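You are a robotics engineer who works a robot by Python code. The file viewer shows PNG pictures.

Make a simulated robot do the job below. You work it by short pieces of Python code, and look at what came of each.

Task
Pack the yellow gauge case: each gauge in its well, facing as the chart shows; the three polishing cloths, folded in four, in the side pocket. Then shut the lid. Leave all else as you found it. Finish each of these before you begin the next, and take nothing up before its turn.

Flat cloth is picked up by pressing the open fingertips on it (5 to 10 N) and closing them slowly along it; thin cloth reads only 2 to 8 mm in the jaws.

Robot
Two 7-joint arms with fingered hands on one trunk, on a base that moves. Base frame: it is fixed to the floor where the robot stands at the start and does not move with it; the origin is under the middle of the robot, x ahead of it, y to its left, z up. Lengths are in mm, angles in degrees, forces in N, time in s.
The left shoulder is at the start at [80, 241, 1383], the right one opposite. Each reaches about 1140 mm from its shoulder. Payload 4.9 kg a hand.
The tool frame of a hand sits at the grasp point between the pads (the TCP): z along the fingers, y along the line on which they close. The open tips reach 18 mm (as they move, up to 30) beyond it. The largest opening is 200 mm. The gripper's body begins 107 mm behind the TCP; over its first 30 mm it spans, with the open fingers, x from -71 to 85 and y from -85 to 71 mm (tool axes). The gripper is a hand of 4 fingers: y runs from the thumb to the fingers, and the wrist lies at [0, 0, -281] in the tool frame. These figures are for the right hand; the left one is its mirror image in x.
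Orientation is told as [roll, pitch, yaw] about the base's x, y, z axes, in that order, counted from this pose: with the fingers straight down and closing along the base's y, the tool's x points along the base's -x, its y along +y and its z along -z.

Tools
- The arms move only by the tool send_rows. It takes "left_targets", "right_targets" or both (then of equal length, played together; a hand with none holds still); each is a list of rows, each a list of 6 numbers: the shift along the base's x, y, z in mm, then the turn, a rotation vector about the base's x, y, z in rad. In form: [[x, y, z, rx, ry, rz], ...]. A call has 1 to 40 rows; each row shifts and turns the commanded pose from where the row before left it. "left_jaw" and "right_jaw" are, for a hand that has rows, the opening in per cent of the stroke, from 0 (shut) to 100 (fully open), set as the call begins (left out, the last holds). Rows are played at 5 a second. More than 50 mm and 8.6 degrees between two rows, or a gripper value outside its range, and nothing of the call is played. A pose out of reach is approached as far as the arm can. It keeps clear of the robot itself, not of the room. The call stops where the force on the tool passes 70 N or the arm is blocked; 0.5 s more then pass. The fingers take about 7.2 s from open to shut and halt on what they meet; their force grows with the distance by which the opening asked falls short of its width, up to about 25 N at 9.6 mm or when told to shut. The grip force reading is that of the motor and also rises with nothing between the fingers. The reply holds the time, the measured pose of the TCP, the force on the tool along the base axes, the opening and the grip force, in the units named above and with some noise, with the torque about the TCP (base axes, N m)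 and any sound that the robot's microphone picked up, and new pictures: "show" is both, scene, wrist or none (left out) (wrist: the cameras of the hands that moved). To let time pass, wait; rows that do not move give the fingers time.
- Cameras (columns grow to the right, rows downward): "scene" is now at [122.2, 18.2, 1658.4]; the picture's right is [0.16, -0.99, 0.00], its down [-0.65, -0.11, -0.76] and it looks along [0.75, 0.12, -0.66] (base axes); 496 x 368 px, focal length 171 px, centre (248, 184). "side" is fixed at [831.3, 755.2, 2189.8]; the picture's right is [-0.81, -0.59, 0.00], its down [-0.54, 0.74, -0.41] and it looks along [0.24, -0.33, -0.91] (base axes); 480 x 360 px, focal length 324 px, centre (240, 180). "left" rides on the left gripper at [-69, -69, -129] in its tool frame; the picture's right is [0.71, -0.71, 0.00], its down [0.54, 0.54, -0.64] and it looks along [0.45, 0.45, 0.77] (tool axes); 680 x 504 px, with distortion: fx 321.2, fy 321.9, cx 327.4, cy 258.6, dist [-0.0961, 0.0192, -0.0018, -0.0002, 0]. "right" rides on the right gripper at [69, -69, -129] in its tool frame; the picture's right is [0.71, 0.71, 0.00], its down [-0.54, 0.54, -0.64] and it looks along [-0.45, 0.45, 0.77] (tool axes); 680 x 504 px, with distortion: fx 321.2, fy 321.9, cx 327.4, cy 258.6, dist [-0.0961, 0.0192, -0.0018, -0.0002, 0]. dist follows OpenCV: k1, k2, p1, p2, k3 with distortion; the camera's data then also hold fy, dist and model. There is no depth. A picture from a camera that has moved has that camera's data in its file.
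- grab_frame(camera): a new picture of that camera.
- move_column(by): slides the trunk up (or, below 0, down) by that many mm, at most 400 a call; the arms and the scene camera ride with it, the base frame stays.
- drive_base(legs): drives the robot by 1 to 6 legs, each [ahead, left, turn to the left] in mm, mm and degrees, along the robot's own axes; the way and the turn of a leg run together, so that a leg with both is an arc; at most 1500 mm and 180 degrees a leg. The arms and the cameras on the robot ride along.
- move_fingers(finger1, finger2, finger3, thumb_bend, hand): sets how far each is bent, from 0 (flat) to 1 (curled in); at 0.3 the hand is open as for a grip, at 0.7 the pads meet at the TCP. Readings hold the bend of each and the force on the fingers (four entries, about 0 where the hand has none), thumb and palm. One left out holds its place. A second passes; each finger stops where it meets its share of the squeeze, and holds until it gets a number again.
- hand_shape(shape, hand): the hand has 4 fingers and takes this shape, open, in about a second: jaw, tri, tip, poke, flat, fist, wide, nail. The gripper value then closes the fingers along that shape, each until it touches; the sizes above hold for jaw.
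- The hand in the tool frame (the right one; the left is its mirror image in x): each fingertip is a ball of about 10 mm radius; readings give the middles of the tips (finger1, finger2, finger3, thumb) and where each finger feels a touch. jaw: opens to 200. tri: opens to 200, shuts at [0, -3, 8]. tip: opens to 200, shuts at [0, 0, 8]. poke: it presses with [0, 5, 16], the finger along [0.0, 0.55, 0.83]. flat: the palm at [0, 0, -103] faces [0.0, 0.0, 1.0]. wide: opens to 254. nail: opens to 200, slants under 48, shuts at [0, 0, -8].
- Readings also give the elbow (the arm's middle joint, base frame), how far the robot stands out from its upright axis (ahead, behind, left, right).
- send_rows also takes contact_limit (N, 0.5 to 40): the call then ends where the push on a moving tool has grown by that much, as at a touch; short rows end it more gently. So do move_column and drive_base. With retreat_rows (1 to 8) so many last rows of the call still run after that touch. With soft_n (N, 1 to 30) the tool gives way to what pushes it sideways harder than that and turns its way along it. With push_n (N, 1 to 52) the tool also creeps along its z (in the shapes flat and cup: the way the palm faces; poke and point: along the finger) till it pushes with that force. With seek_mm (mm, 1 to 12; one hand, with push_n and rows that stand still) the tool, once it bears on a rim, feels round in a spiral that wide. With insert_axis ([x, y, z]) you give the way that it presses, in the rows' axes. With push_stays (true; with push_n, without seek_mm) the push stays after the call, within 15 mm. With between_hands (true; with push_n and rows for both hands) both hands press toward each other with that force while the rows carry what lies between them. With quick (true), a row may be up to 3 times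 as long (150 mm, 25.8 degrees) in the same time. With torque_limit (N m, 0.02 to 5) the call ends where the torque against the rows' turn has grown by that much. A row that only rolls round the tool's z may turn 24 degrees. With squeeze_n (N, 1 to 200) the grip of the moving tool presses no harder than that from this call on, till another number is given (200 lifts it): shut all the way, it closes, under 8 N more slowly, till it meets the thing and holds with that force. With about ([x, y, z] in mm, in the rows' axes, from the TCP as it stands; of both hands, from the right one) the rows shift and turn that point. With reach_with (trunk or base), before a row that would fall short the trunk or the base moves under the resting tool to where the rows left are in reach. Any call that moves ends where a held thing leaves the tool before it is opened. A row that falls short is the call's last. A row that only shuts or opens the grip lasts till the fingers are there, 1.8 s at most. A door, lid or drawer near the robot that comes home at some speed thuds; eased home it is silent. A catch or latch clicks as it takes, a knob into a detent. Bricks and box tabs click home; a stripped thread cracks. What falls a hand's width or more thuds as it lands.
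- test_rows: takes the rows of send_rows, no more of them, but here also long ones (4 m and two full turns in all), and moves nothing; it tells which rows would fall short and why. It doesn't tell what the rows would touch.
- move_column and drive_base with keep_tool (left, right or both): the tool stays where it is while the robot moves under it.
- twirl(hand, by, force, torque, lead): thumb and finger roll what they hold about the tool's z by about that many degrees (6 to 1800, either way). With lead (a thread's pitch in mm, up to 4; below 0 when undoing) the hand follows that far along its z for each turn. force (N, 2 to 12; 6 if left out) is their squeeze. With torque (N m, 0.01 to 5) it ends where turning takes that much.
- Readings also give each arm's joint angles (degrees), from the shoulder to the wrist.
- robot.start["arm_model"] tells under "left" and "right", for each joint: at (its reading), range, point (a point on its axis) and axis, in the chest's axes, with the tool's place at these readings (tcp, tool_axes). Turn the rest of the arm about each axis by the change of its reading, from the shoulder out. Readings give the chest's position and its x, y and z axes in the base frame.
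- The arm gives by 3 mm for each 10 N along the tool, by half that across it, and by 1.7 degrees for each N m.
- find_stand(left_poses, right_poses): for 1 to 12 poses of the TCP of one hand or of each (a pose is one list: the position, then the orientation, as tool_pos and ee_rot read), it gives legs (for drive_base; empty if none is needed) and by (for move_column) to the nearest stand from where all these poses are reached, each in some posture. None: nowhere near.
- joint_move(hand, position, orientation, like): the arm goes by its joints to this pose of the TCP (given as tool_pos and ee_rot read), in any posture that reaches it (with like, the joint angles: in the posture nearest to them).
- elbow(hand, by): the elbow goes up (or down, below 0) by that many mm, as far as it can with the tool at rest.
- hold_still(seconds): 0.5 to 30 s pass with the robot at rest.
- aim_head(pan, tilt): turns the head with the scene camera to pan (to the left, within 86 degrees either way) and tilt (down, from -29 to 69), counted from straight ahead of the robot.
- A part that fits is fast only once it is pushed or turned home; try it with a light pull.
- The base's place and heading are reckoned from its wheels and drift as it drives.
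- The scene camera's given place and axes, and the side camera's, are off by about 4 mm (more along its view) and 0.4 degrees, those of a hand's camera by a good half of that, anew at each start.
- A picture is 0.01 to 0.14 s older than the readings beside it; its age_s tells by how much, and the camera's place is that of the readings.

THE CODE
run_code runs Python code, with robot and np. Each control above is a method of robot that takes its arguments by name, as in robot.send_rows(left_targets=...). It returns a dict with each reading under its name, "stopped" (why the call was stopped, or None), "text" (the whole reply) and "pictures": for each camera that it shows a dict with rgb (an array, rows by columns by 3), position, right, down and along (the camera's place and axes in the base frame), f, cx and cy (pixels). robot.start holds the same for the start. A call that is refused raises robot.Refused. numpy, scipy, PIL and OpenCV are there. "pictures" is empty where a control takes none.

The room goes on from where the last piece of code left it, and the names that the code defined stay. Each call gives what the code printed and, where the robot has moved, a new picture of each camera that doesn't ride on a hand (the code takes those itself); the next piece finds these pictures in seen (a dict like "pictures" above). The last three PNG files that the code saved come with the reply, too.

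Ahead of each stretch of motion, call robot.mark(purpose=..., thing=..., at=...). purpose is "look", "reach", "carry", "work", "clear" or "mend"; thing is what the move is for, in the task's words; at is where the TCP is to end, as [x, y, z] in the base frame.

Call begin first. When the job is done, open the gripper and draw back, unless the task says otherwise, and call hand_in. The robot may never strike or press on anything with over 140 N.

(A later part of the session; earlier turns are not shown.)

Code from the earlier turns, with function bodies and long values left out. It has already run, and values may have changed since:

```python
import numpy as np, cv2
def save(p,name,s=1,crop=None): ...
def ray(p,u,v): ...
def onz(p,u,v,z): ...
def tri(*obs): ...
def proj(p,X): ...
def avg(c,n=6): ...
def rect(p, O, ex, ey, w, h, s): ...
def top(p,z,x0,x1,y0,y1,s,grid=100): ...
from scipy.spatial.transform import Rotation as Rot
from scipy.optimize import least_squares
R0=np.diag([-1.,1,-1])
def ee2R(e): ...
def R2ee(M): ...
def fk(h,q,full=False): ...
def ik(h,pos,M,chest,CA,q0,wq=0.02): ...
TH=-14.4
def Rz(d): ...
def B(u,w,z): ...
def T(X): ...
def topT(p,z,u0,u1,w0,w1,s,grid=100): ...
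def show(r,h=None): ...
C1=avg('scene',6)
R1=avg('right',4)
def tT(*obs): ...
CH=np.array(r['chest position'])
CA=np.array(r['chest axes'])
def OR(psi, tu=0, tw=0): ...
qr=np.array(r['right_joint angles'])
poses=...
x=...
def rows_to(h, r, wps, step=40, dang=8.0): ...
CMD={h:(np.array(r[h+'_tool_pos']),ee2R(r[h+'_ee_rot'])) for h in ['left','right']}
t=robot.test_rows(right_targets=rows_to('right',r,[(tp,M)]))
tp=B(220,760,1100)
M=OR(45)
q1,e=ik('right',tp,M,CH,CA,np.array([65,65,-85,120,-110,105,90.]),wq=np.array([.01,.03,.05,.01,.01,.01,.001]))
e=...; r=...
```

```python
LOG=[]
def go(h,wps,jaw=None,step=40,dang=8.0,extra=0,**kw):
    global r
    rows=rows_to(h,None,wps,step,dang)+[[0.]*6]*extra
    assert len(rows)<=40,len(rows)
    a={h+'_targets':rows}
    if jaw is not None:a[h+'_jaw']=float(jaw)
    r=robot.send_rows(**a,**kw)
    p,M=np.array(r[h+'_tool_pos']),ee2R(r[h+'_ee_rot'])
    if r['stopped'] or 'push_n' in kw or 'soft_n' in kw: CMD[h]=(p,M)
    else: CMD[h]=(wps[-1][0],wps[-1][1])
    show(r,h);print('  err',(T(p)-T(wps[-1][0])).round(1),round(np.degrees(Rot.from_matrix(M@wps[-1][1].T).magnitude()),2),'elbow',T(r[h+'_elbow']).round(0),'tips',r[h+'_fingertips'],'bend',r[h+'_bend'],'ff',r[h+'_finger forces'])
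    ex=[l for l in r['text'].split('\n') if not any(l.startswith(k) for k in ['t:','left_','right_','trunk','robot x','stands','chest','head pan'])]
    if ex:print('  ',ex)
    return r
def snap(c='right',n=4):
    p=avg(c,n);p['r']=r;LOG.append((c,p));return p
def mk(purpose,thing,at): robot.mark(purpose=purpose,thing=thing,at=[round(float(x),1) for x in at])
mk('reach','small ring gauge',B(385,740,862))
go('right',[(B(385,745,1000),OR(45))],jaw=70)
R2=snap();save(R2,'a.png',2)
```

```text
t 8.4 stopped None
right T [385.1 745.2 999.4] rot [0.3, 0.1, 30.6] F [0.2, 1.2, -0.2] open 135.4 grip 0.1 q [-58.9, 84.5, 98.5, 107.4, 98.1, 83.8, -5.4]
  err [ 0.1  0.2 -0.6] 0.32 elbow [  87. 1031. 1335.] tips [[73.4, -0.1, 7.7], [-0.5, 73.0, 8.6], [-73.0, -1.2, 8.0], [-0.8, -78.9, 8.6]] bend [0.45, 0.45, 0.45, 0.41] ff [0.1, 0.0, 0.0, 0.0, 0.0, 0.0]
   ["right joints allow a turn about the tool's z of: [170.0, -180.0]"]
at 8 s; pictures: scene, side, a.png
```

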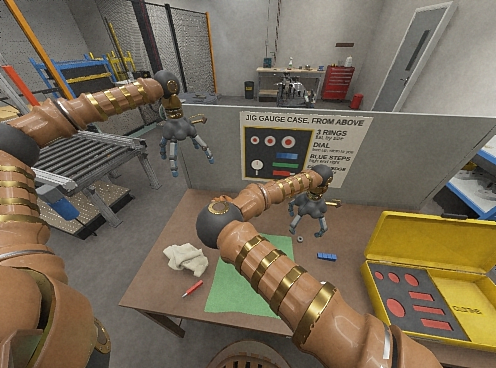

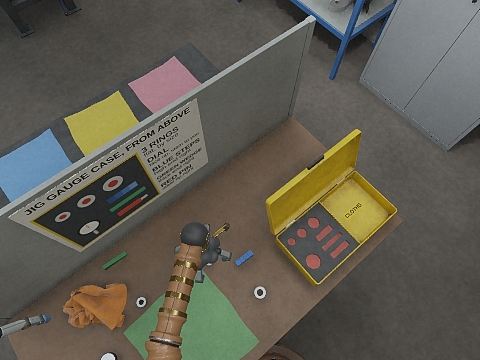

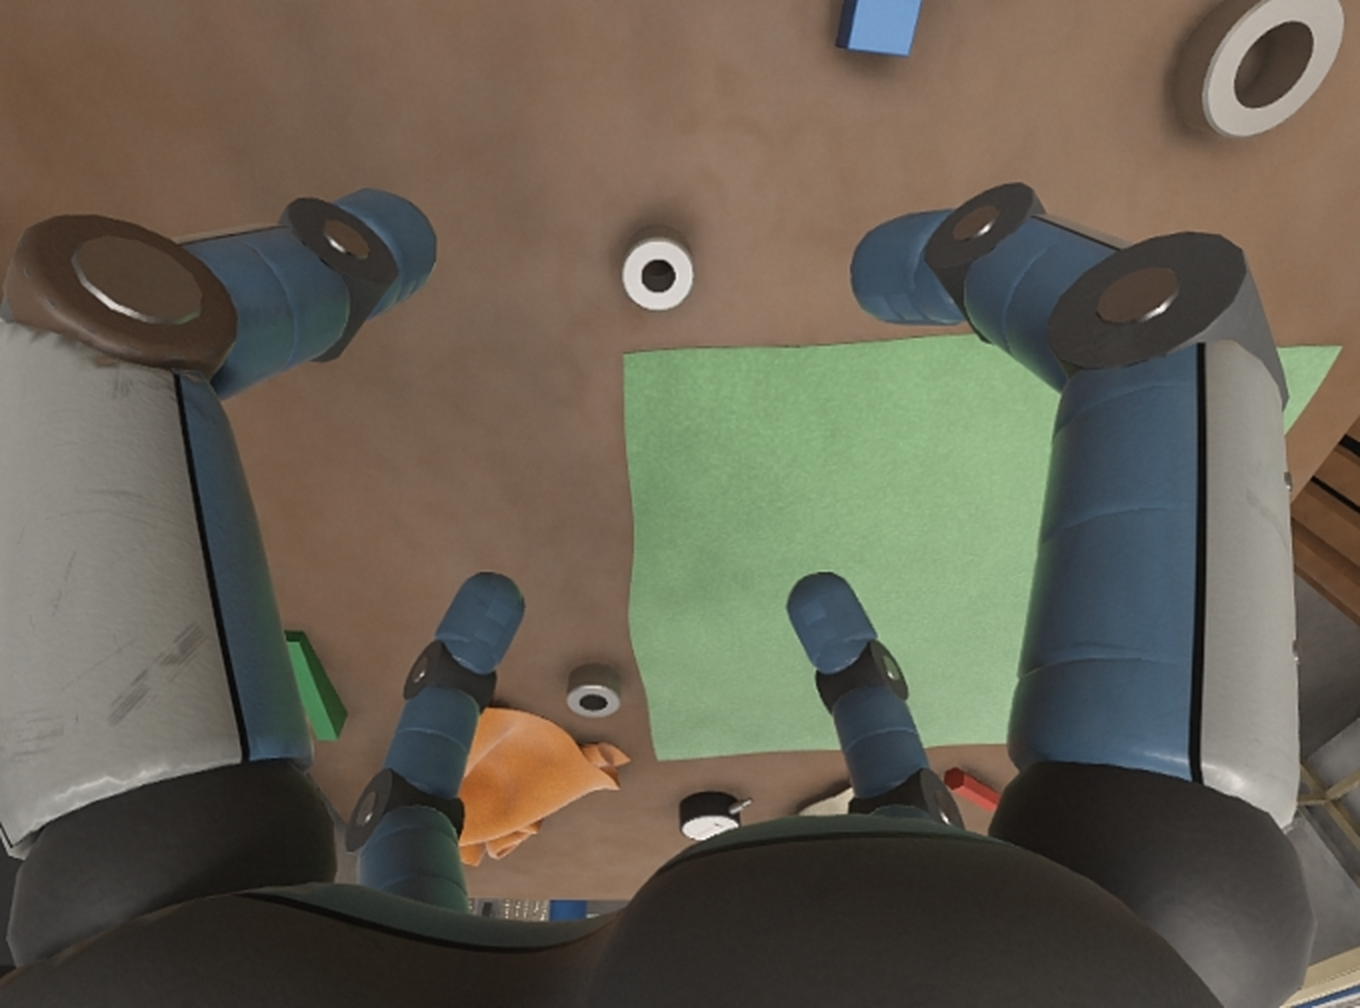

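```python
print('small top',tT((R1,645/2,124/2),(R2,658/2,274/2)))
print('green FR',tT((R1,673/2,184/2),(R2,624/2,353/2)))
print('green FL',tT((R1,950/2,456/2),(R2,658/2,760/2)))
print('mid top',tT((R1,847/2,423/2),(R2,593/2,701/2)))
print('green NR',tT((C1,0,0),(R2,1342/2,346/2)))
def toolray(p,u,v,h='right'):
    rr=p['r'];o,d=ray(p,u,v);M=ee2R(rr[h+'_ee_rot']);return M.T@(o-np.array(rr[h+'_tool_pos'])),M.T@d
R1['r']={'right_ee_rot':[-0.1,0.1,-15.4],'right_tool_pos':[1083.2,644.6,1233.9]}
for p,pts in [(R1,[(150,283),(215,135)]),(R2,[(140,280),(345,238)])]:
    for u,v in pts:
        o,d=toolray(p,u/2,v/2);print('thumb',(o+d*(12-o[0])/d[0]).round(1))
for p,pts in [(R1,[(1170,286),(1097,142)]),(R2,[(1137,294),(976,224)])]:
    for u,v in pts:
        o,d=toolray(p,u/2,v/2);print('f1',(o+d*(-11-o[1])/d[1]).round(1))
save(R2,'a.png',8,(280,90,390,200))
```

```text
small top (array([382.6, 737.3, 870.8]), [0.1, 0.1])
green FR (array([398.6, 781.1, 851.9]), [0.7, 0.7])
green FL (array([ 380.4, 1146.5,  853.1]), [0.1, 0.1])
mid top (array([ 426.3, 1028. ,  873.8]), [0.2, 0.2])
green NR (array([  66.2,  810.6, 1347.6]), [391.3, 391.3])
thumb [ 12.  -93.1 -58.9]
thumb [  12.  -106.6  -21. ]
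thumb [ 12.  -93.1 -60.2]
thumb [ 12.  -82.9 -22. ]
f1 [ 94.7 -11.  -60.4]
f1 [107.1 -11.  -23.2]
f1 [ 91.2 -11.  -58.9]
f1 [ 86.8 -11.  -20.5]
at 8 s; pictures: a.png
```

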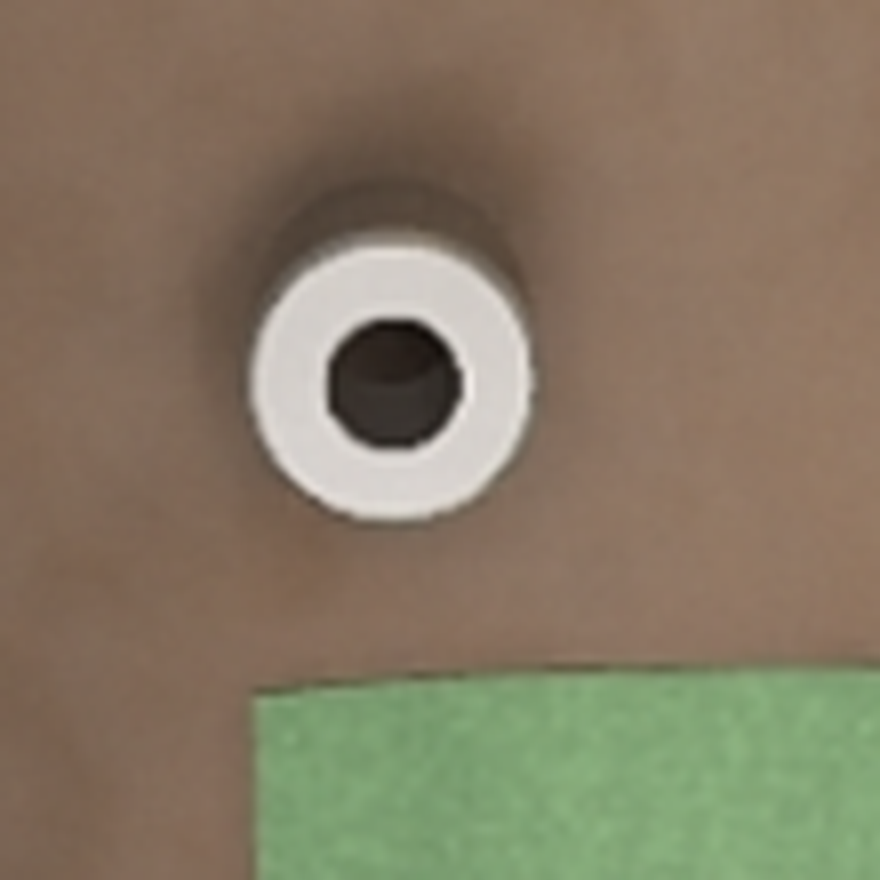

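```python
go('right',[(B(382.6,737.3,905),OR(45),12),(B(382.6,737.3,875),OR(45),8)],jaw=24)
R3=snap();save(R3,'a.png',2)
```

```text
t 11.8 stopped None
right T [382.5 736.6 875.1] rot [0.1, 0.0, 30.6] F [1.4, -0.4, 0.8] open 47.5 grip 0.0 q [-57.1, 76.4, 107.1, 101.9, 107.6, 76.7, -4.9]
  err [-0.1 -0.7  0.1] 0.1 elbow [  90. 1013. 1266.] tips [[33.7, -0.6, 7.6], [-0.2, 34.2, 8.5], [-34.5, -0.1, 8.6], [0.1, -34.1, 7.9]] bend [0.6, 0.6, 0.6, 0.61] ff [0.0, 0.0, 0.0, 0.0, 0.0, 0.0]
   ["right joints allow a turn about the tool's z of: [180.0, -190.0]"]
at 12 s; pictures: scene, side, a.png
```

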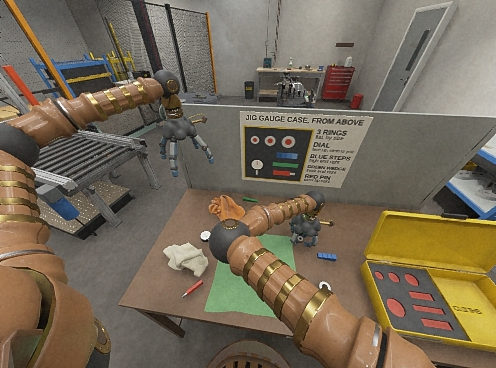

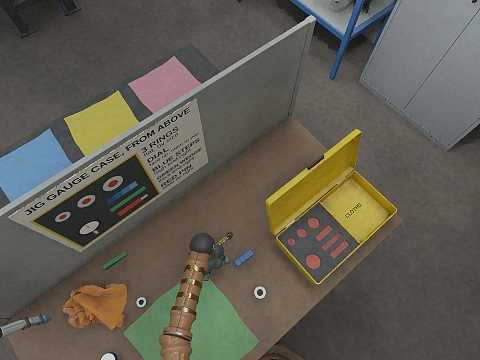

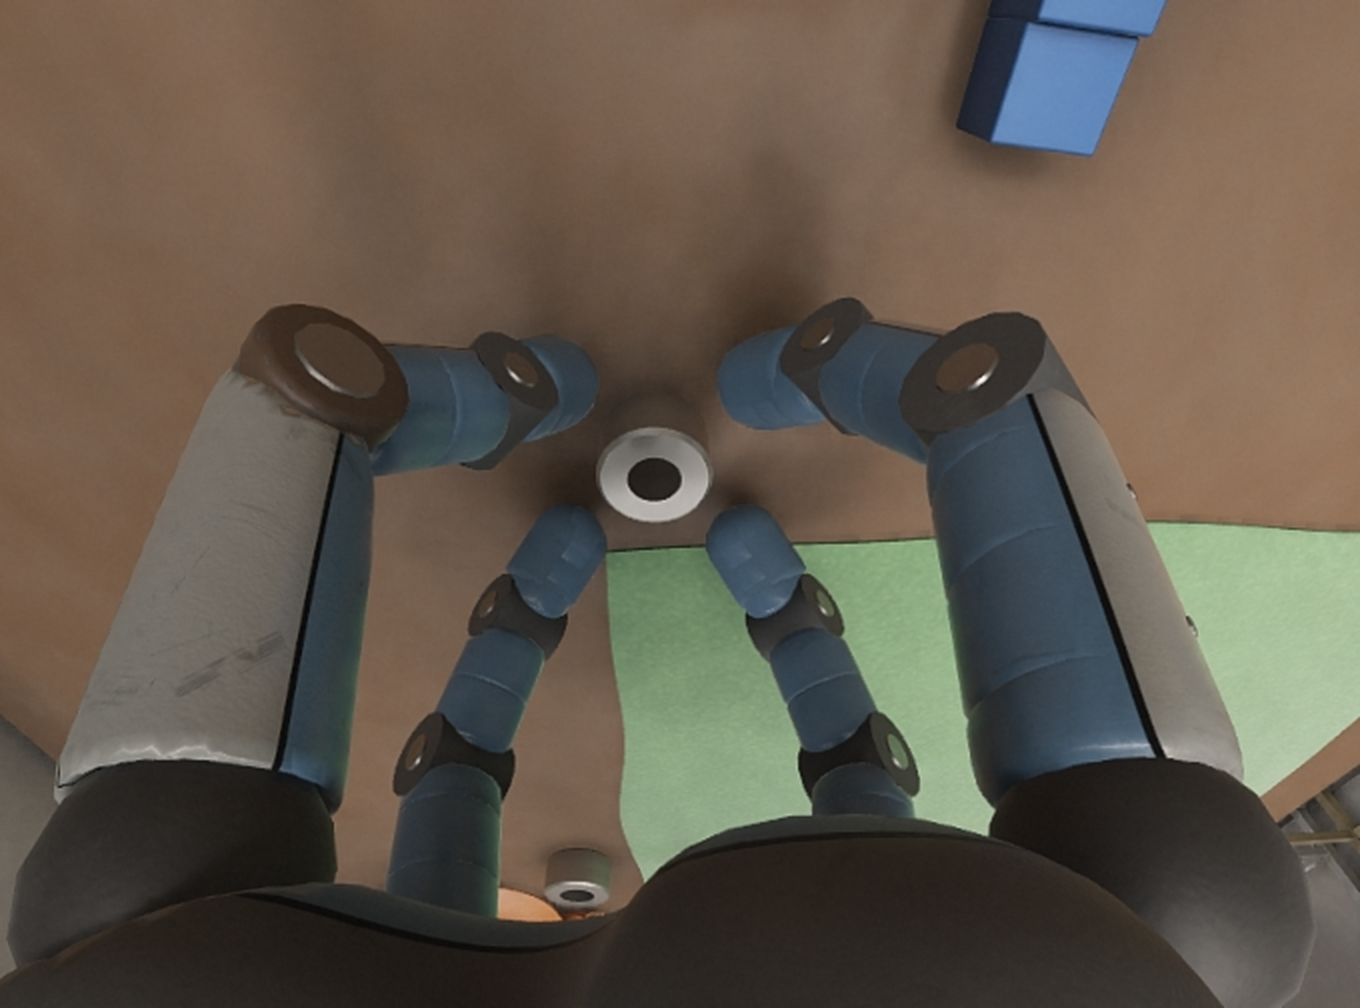

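```python
from scipy.ndimage import map_coordinates
CAL={'right':np.zeros(6),'left':np.zeros(6)}
def cc(p,c=None,h='right'):
    c=CAL[h] if c is None else c
    A=np.array([p['right'],p['down'],p['along']]).T
    U,_,Vt=np.linalg.svd(A);A=U@Vt
    q=dict(p);q['position']=np.array(p['position'])+A@c[:3]
    A2=A@Rot.from_rotvec(np.radians(c[3:])).as_matrix()
    q['right'],q['down'],q['along']=A2.T
    return q
def gray(p,ch=None):
    a=p['rgb'].astype(float)
    return a.mean(2) if ch is None else a@np.array(ch)
def edgepts(p,X,N,half,ch=None,sign=0,minv=6):
    # X: 3D points on the guessed edge, N: outward normals; returns pixel places of the strongest step
    g=cv2.GaussianBlur(gray(p,ch),(0,0),0.6);out=[];idx=[]
    for i,(x,n) in enumerate(zip(X,N)):
        s=np.linspace(-half,half,61);uv=proj(p,x+s[:,None]*n)
        if (uv<1).any() or (uv[:,0]>g.shape[1]-1).any() or (uv[:,1]>g.shape[0]-1).any():continue
        v=map_coordinates(g,[uv[:,1]-.5,uv[:,0]-.5],order=3,prefilter=False)
        L=np.linalg.norm(uv[-1]-uv[0])/60
        d=np.gradient(v)/L;d=np.abs(d) if sign==0 else d*sign
        k=int(np.argmax(d))
        if d[k]<minv or k<2 or k>58:continue
        w=np.clip(d-0.6*d[k],0,None);w[np.abs(np.arange(61)-k)*L>2]=0
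        out.append((uv*w[:,None]).sum(0)/w.sum());idx.append(i)
    return np.array(out),np.array(idx)
def circ(p,c,rad,half=2.5,ch=None,sign=0,n=48,angs=None,minv=6):
    a=np.linspace(0,2*np.pi,n,endpoint=False) if angs is None else np.radians(angs)
    N=np.c_[np.cos(a),np.sin(a),0*a]
    uv,_=edgepts(p,c+rad*N,N,half,ch,sign,minv)
    X=np.array([onz(p,u,v,c[2]) for u,v in uv])
    s=least_squares(lambda q:np.linalg.norm(X[:,:2]-q[:2],axis=1)-q[2],[c[0],c[1],rad],loss='cauchy',f_scale=0.3)
    C=np.r_[s.x[:2],c[2]]
    return C,s.x[2],proj(p,C),np.median(np.abs(s.fun)),len(X)
OBS=[]
for nm,cen,rad,ps in [('small',B(382.6,737.3,870.8),7.2,[(R1,645,124),(R2,658,274),(R3,654,479)]),('mid',B(426.3,1028,873),9.5,[(R1,847,423),(R2,593,701),(R3,576,895)])]:
    for p,u,v in ps:
        c0=onz(p,u/2,v/2,cen[2])
        C,rr,uv,e,n=circ(p,c0,rad,3,sign=1);print(nm,T(C).round(1),round(rr,2),uv.round(2),round(e,2),n)
        OBS.append((nm,p,uv,0.25 if nm=='small' else 0.4))
for nm,ps in [('gFR',[(R1,673,184),(R2,624,353),(R3,606,551)]),('gFL',[(R1,950,456),(R2,658,760)]),('st1',[(R2,908,55),(R3,1093,155)]),('st2',[(R2,848,49),(R3,992,142)]),('gNL',[(R1,1336,173)])]:
    for p,u,v in ps:OBS.append((nm,p,np.array([u/2,v/2]),0.7))
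def BA(OBS,h='right',verbose=True):
    names=[n for n in dict.fromkeys(o[0] for o in OBS) if sum(o[0]==n for o in OBS)>1]
    X0=[tri(*[(o[1],*o[2]) for o in OBS if o[0]==n])[0] for n in names]
    pics=list({id(o[1]):o[1] for o in OBS}.values());pi={id(p):i for i,p in enumerate(pics)}
    def f(x):
        c=x[:6];X=x[6:6+3*len(names)].reshape(-1,3);D=x[6+3*len(names):].reshape(-1,6)
        q=[cc(p,c+D[i]) for i,p in enumerate(pics)]
        res=[c[:3]/2,c[3:]/0.22,(D[:,:3]/0.4).ravel(),(D[:,3:]/0.06).ravel()]
        for n,p,uv,s in OBS:
            if n in names:res.append((proj(q[pi[id(p)]],X[names.index(n)])-uv)/s)
        return np.concatenate(res)
    s=least_squares(f,np.r_[np.zeros(6),np.ravel(X0),np.zeros(6*len(pics))],loss='soft_l1')
    cov=np.linalg.inv(s.jac.T@s.jac);sd=np.sqrt(np.diag(cov))
    X=s.x[6:6+3*len(names)].reshape(-1,3)
    if verbose:
        print('cal',s.x[:6].round(2),'sd',sd[:6].round(2),'cost',round(s.cost,1))
        for i,n in enumerate(names):print(n,T(X[i]).round(1),sd[6+3*i:9+3*i].round(1))
    return s.x[:6],dict(zip(names,X))
CAL['right'],LM=BA(OBS)
for u,v,ax,val in [(341,359,0,12),(520,371,0,12),(968,366,1,-11),(817,334,1,-11)]:
    o,d=toolray(R3,u/2,v/2);print((o+d*(val-o[ax])/d[ax]).round(1))
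```

```text
small [383.4 737.9 870.8] 6.63 [322.4  62.8] 0.06 48
small [382.3 738.2 870.8] 6.77 [329.19 138.19] 0.04 48
small [381.8 738.5 870.8] 6.96 [327.2  240.04] 0.03 48
mid [ 427.  1030.3  873. ] 9.41 [423.91 212.11] 0.1 48
mid [ 426.1 1031.1  873. ] 9.66 [296.74 351.23] 0.13 48
mid [ 425.8 1031.5  873. ] 9.69 [288.64 447.88] 0.15 48
cal [-0.56 -0.07 -0.04  0.12  0.04  0.05] sd [1.46 1.69 1.78 0.17 0.19 0.2 ] cost 0.9
small [382.4 737.  872.2] [1.3 1.4 2.4]
mid [ 426.2 1029.2  872.8] [1.9 2.3 2.6]
gFR [398.1 779.9 852.5] [1.4 1.7 2.8]
gFL [ 380.3 1147.1  851.2] [2.8 4.9 4.3]
st1 [298.2 659.5 871.6] [1.8 1.5 3. ]
st2 [318.9 658.3 871.4] [1.7 1.5 3.4]
[ 12.  -71.6 -49.6]
[ 12.  -46.7 -19.6]
[ 72.2 -11.  -51. ]
[ 55.5 -11.  -15. ]
at 12 s; pictures: none, as the robot has not moved
```

```python
go('right',[(B(382.4,737.0,875),OR(45))],jaw=0,squeeze_n=12,extra=1)
R4=snap()
```

```text
t 13.4 stopped None
right T [381.7 736.3 875. ] rot [0.1, 0.0, 30.6] F [0.9, 0.5, 1.4] open 24.6 grip 7.9 q [-57.2, 76.4, 107.1, 102.0, 107.6, 76.7, -5.0]
  err [-0.7 -0.7  0. ] 0.1 elbow [  90. 1013. 1266.] tips [[20.9, 0.2, 7.8], [0.1, 21.9, 7.5], [-23.2, 0.2, 8.2], [0.1, -20.5, 8.1]] bend [0.66, 0.65, 0.65, 0.65] ff [7.6, 8.4, 7.8, 0.0, 8.2, 0.1]
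   ["right joints allow a turn about the tool's z of: [180.0, -190.0]"]
at 13 s; pictures: scene, side
```

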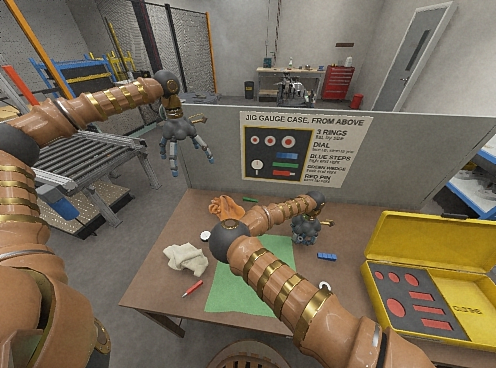

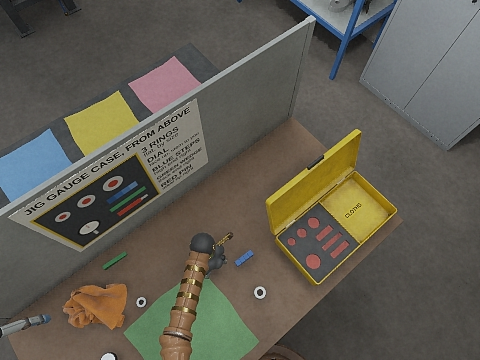

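```python
mk('carry','small ring gauge',B(225,437,925))
go('right',[(B(378,735,905),OR(45),15),(B(340,715,965),OR(45),35),(B(235,620,1010),OR(45)),(B(205,455,1010),OR(45))])
R5=snap();save(R5,'a.png',2)
```

```text
t 17.5 stopped None
right T [ 205.1  453.2 1009.7] rot [0.1, 0.0, 30.6] F [-0.9, 0.1, -0.7] open 23.7 grip 11.9 q [-31.9, 79.1, 97.3, 127.8, 103.3, 91.2, -52.5]
  err [ 0.1 -1.8 -0.3] 0.1 elbow [ 213.  866. 1294.] tips [[20.9, 0.2, 7.8], [0.1, 21.9, 7.5], [-23.2, 0.2, 8.2], [0.1, -20.5, 8.1]] bend [0.66, 0.65, 0.65, 0.65] ff [10.4, 11.0, 11.3, 0.0, 11.9, 0.0]
   ["right joints allow a turn about the tool's z of: [220.0, -130.0]"]
at 17 s; pictures: scene, side, a.png
```

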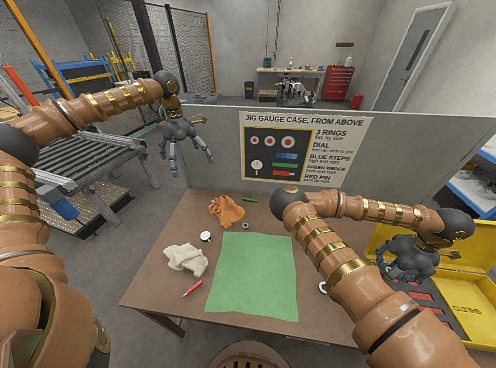

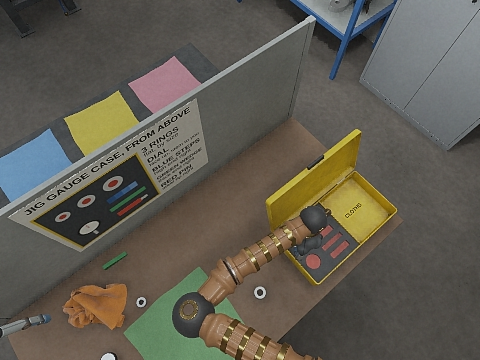

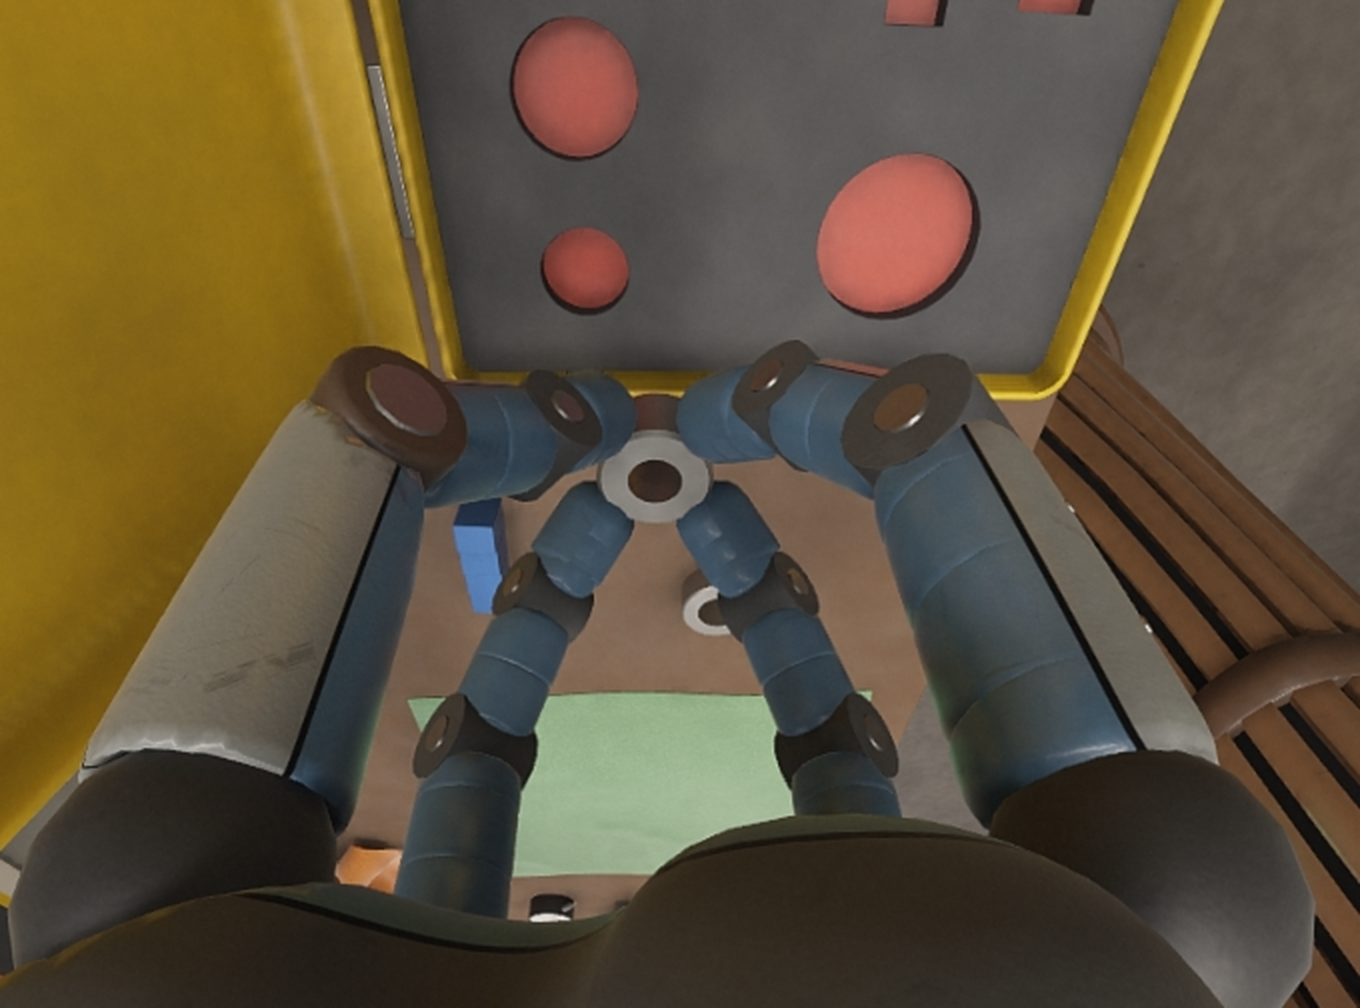

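```python
def well(p,u,v,rad,z,angs=None):
    # outer edge of a round well: foam to red on the near side, foam to the dark wall on the far side
    q=cc(p);c=onz(q,u/2,v/2,z)
    for it in range(2):
        a=np.linspace(0,2*np.pi,72,endpoint=False) if angs is None else np.radians(np.array(angs)+TH)
        N=np.c_[np.cos(a),np.sin(a),0*a]
        tow=(np.array(q['position'])-(c+rad*N));tow/=np.linalg.norm(tow,axis=1)[:,None]
        s=(tow*N).sum(1)
        pts=[]
        if (s>0.0).any():
            uv,_=edgepts(q,(c+rad*N)[s>0.0],N[s>0.0],2.5,ch=[1,-1,0],sign=-1);pts+=list(uv)
        if (s<-0.2).any():
            uv,_=edgepts(q,(c+rad*N)[s<-0.2],N[s<-0.2],2.5,ch=[0,.5,.5],sign=1,minv=3);pts+=list(uv)
        X=np.array([onz(q,a_,b_,z) for a_,b_ in pts])
        f=least_squares(lambda k:np.linalg.norm(X[:,:2]-k[:2],axis=1)-k[2],[c[0],c[1],rad],loss='cauchy',f_scale=0.3)
        c=np.r_[f.x[:2],z];rad=f.x[2]
    return c,rad,proj(q,c),np.median(np.abs(f.fun)),len(X)
for nm,u,v,rad in [('sw',586,270,15.5),('mw',575,87,19.5),('dw',898,236,28.5)]:
    c,rad,uv,e,n=well(R5,u,v,rad,910);print(nm,T(c).round(1),round(rad,2),uv.round(2),round(e,2),n)
    OBS.append((nm,R5,uv,0.3))
    if nm=='sw':sw=c
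go('right',[(np.r_[sw[:2],955],OR(45),20)])
R6=snap();save(R6,'a.png',2)
```

```text
sw [229.5 434.  910. ] 15.68 [292.55 136.68] 0.05 58
mw [229.5 377.4 910. ] 19.66 [286.96  46.34] 0.04 36
dw [119.4 422.  910. ] 28.56 [449.22 121.19] 0.05 62
t 19.2 stopped None
right T [229.3 432.5 954.7] rot [0.1, 0.0, 30.6] F [-0.1, -0.3, -1.2] open 23.8 grip 12.1 q [-29.2, 76.1, 101.6, 120.8, 108.1, 87.6, -49.5]
  err [-0.2 -1.4 -0.3] 0.1 elbow [ 217.  844. 1269.] tips [[20.9, 0.2, 7.8], [0.1, 21.9, 7.5], [-23.2, 0.2, 8.2], [0.1, -20.5, 8.1]] bend [0.66, 0.65, 0.65, 0.65] ff [10.1, 11.3, 11.3, 0.0, 11.7, 0.0]
   ["right joints allow a turn about the tool's z of: [220.0, -130.0]"]
at 19 s; pictures: scene, side, a.png
```

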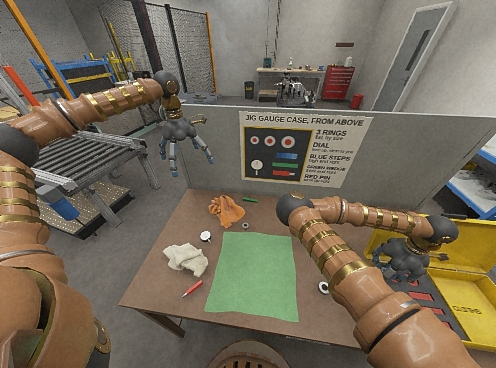

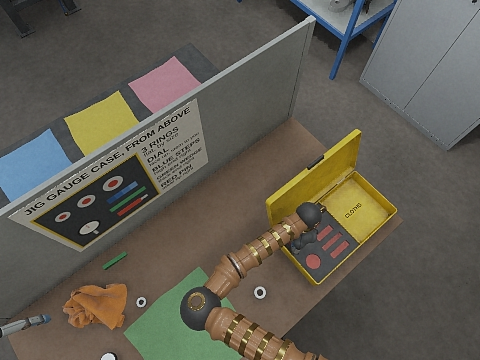

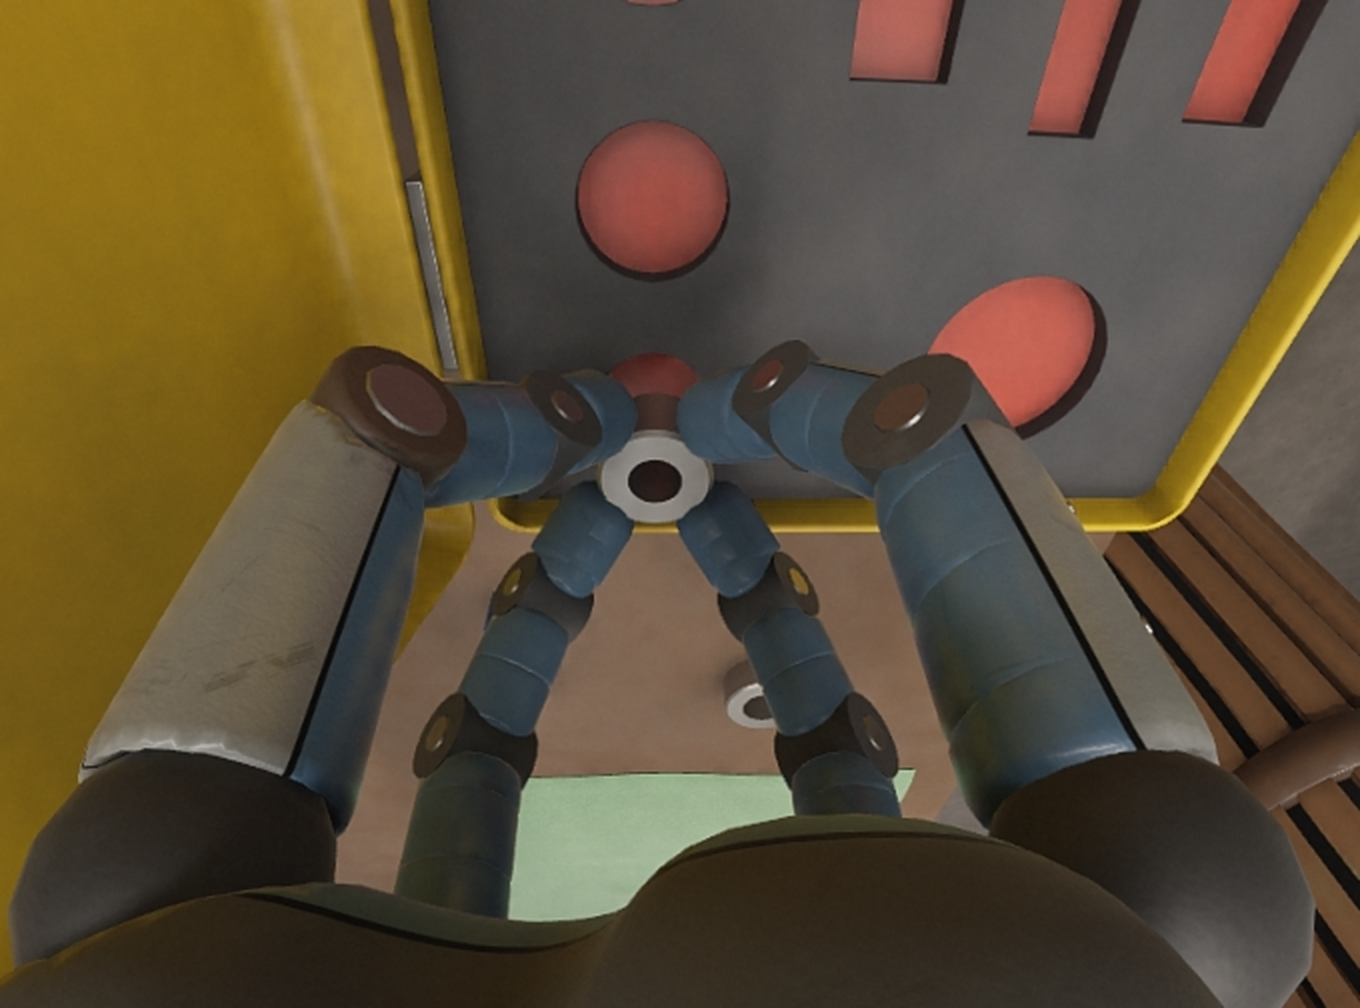

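```python
for nm,u,v,rad,angs in [('mw',653,198,19.5,None),('dw',1015,355,28.5,np.arange(150,330,5))]:
    c,rad,uv,e,n=well(R6,u,v,rad,910,angs);print(nm,T(c).round(1),round(rad,2),uv.round(2),round(e,2),n)
    OBS.append((nm,R6,uv,0.3))
c,rad,uv,e,n=well(R6,654,397,15.7,910,np.arange(235,305,4));print('sw part',T(c).round(1),rad,e,n)
for nm,ps in [('wwNL',[(R5,942,26),(R6,1093,138)]),('wwFL',[(R5,885,24),(R6,1027,134)]),('pwNL',[(R5,1089,15),(R6,1263,127)]),('pwFL',[(R5,1018,13),(R6,1182,122)]),('gFR',[(R5,407,698)]),('gNR',[(R2,1342,346),(R5,872,691),(R6,915,769)])]:
    for p,u,v in ps:OBS.append((nm,p,np.array([u/2,v/2]),0.7))
CAL['right'],LM=BA(OBS)
# ring in hand
for p in [R3,R4,R5,R6]:
    q=cc(p);rr=p['r'];tp=np.array(rr['right_tool_pos']);z=tp[2]-875+LM['small'][2]
    c0=onz(q,654/2,480/2,z);C,rad,uv,e,n=circ(q,c0,7,3,sign=1)
    print(uv.round(2),round(rad,2),(T(C)-T(tp)).round(2))
q=cc(R2);C,rad,uv,e,n=circ(q,LM['small'],14.5,2,sign=-1,angs=np.arange(0,180,6)+TH);print('OD',2*rad,T(C))
for nm,u,v,rad in [('sw',586,270,15.5),('mw',575,87,19.5),('dw',898,236,28.5)]:
    c,rad,uv,e,n=well(R5,u,v,rad,LM['mw'][2]);print(nm,T(c).round(1),round(2*rad,2))
```

```text
mw [229.4 377.2 910. ] 19.55 [326.41 103.34] 0.04 52
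dw [119.8 421.6 910. ] 28.52 [506.41 184.56] 0.06 32
sw part [229.4 434.1 910. ] 16.183008191543408 0.02979507691339478 18
cal [-0.55  0.06  0.06  0.14  0.07  0.06] sd [1.4  1.62 1.73 0.14 0.16 0.15] cost 1.6
small [382.3 737.1 872.1] [1.3 1.3 2.4]
mid [ 426.1 1029.6  872.5] [1.8 2.2 2.5]
gFR [398.  780.1 852.3] [1.4 1.7 2.6]
gFL [ 380.1 1147.5  850.9] [2.6 4.8 4.2]
st1 [298.  659.6 871.5] [1.7 1.3 3. ]
st2 [318.7 658.4 871.2] [1.7 1.3 3.4]
mw [229.4 377.5 909.3] [1.3 1.3 3.5]
dw [118.7 422.5 908.3] [1.6 1.7 3. ]
wwNL [118.9 358.3 908.3] [1.9 1.4 3.6]
wwFL [135.9 358.4 907.1] [1.8 1.4 3.7]
pwNL [ 74.6 353.3 908.5] [2.3 1.5 3.4]
pwFL [ 95.8 353.7 906.8] [2.2 1.5 3.6]
gNR [ 37.3 769.1 852.7] [2.  1.8 2.5]
[327.23 240.08] 6.87 [-0.37  0.45 -2.94]
[327.47 240.98] 6.86 [-0.48  1.06 -2.94]
[327.49 240.98] 6.86 [-0.44  1.   -2.94]
[327.5  240.98] 6.83 [-0.59  0.92 -2.94]
OD 27.88860372711409 [382.65394309 737.20272155 872.0631164 ]
sw [229.5 434.3 909.3] 31.45
mw [229.5 377.6 909.3] 39.44
dw [119.  422.3 909.3] 57.3
at 19 s; pictures: none, as the robot has not moved
```

```python
q=cc(R6)
print('wall foot',T(onz(q,1100/2,497/2,908.5)).round(1),'rim corner',tT((cc(R5),1050/2,392/2),(q,1158/2,525/2)))
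a=onz(q,1263/2,127/2,908.5)
for z in [904,902,900,898]:print(z,(T(onz(q,1244/2,122/2,z))-T(a)).round(1))
go('right',[(B(230.1,434.7,940),OR(45),10),(B(230.1,434.7,927.5),OR(45),3)],contact_limit=6)
R7=snap();save(R7,'a.png',2)
```

```text
wall foot [ 66.9 472.3 908.5] rim corner (array([ 49.2, 474.7, 920.7]), [0.8, 0.8])
904 [ 2.  -0.4 -4.5]
902 [ 0.3 -0.2 -6.5]
900 [-1.4  0.  -8.5]
898 [ -3.1   0.2 -10.5]
t 21.5 stopped None
right T [229.5 433.9 927.6] rot [0.1, 0.0, 30.6] F [0.7, -1.8, -0.7] open 23.8 grip 11.9 q [-29.4, 74.6, 104.2, 119.4, 110.6, 85.8, -48.8]
  err [-0.6 -0.8  0.1] 0.1 elbow [ 213.  844. 1256.] tips [[20.9, 0.2, 7.8], [0.1, 21.9, 7.5], [-23.2, 0.2, 8.2], [0.1, -20.5, 8.1]] bend [0.66, 0.65, 0.65, 0.65] ff [9.8, 11.5, 11.3, 0.0, 12.4, 0.0]
   ["right joints allow a turn about the tool's z of: [220.0, -140.0]"]
at 21 s; pictures: scene, side, a.png
```

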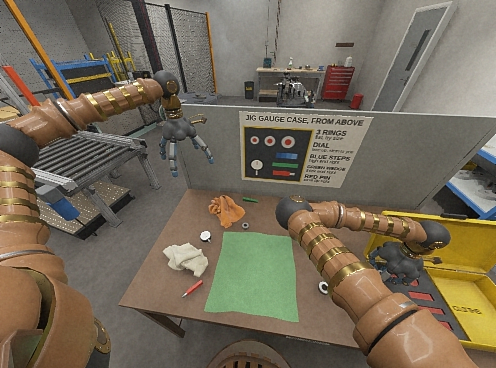

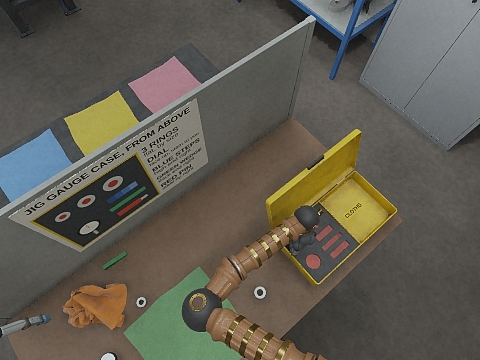

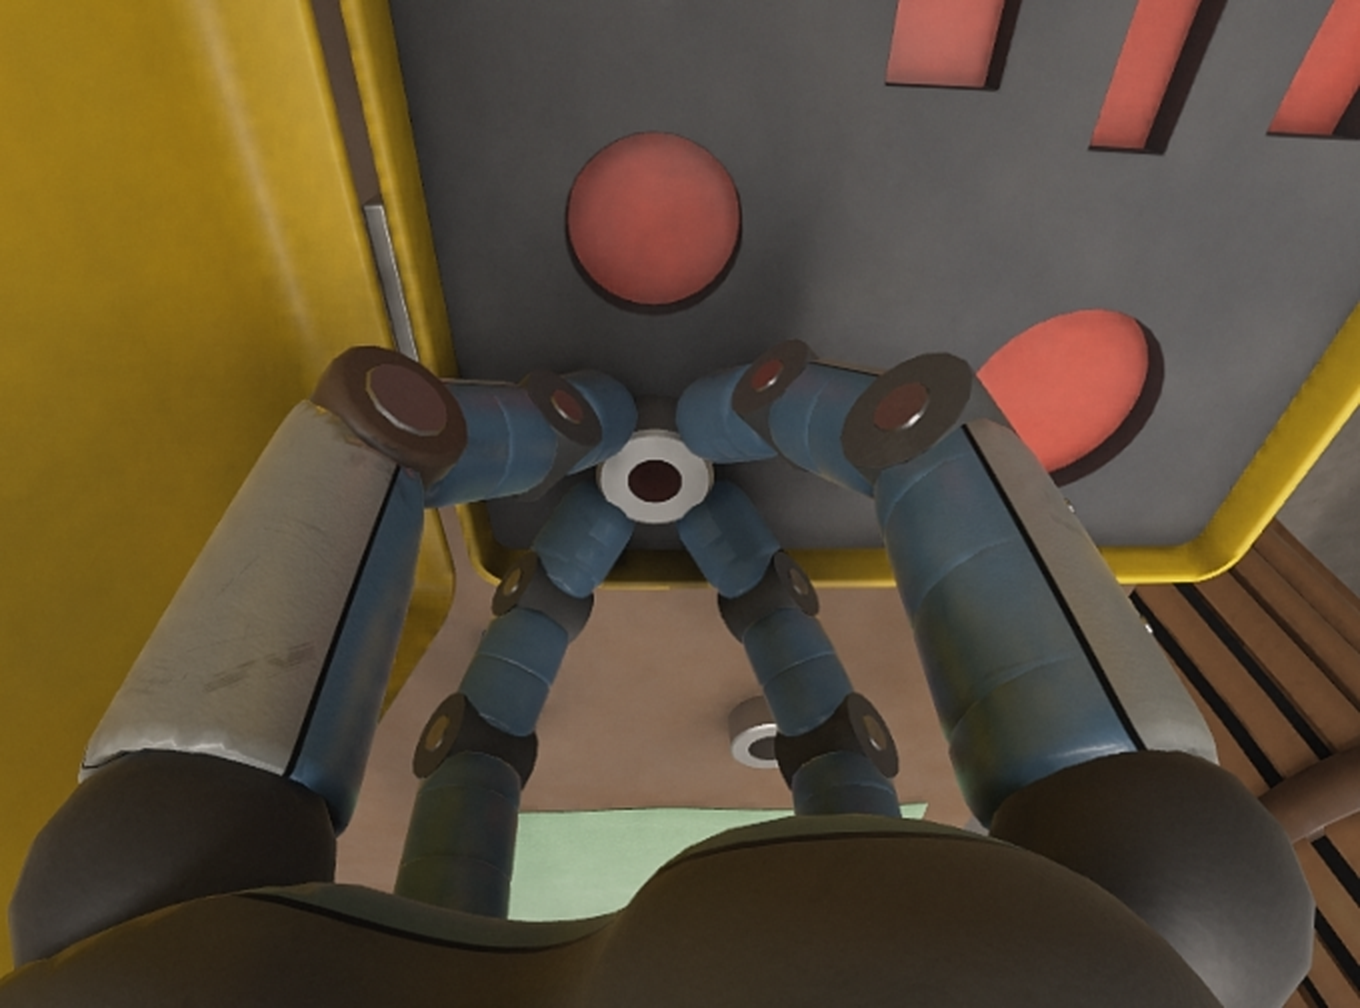

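```python
mk('clear','small ring gauge',B(230,434,960))
go('right',[(B(230.1,434.7,927.5),OR(45))],jaw=20)
R8=snap()
big0=tri((cc(R2),1273/2,64/2),(cc(R7),768/2,747/2))[0];print(T(big0))
C,rad,uv,e,n=circ(cc(R2),onz(cc(R2),1273/2,64/2,872.3),12,3,sign=1);print(T(C),rad);big0=C
mk('reach','big ring gauge',np.r_[big0[:2],875])
go('right',[(B(228,436,950),OR(45),12),(B(215,470,975),OR(45),30),(B(*T(big0)[:2],0)+[0,0,960],OR(45))],jaw=32)
R9=snap();save(R8,'b.png',1);save(R9,'a.png',2)
```

```text
t 22.6 stopped None
right T [229.8 433.7 927.5] rot [0.1, 0.0, 30.6] F [1.2, -1.6, -0.2] open 39.7 grip 0.0 q [-29.3, 74.6, 104.2, 119.4, 110.6, 85.8, -48.8]
  err [-0.3 -1.   0. ] 0.1 elbow [ 213.  844. 1256.] tips [[29.3, 0.4, 8.4], [0.2, 28.3, 7.4], [-29.5, -0.3, 8.0], [0.9, -29.0, 7.4]] bend [0.62, 0.62, 0.62, 0.62] ff [0.0, 0.0, 0.1, 0.0, 0.0, 0.1]
   ["right joints allow a turn about the tool's z of: [220.0, -140.0]"]
[166.19862718 655.52648789 872.1       ]
[165.38911348 656.44663202 872.3       ] 12.820411646596007
t 25.5 stopped None
right T [165.  656.7 960.3] rot [0.1, 0.0, 30.6] F [0.6, 0.6, 1.0] open 63.8 grip 0.0 q [-63.4, 82.2, 111.1, 140.1, 111.5, 83.0, -35.6]
  err [-0.4  0.2  0.3] 0.1 elbow [  55. 1049. 1308.] tips [[42.6, -0.8, 8.4], [-0.1, 41.5, 8.2], [-41.1, -0.6, 8.6], [0.3, -41.9, 8.0]] bend [0.57, 0.58, 0.57, 0.57] ff [0.1, 0.0, 0.0, 0.0, 0.1, 0.0]
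   ["right joints allow a turn about the tool's z of: [230.0, -150.0]"]
at 26 s; pictures: scene, side, b.png, a.png
```

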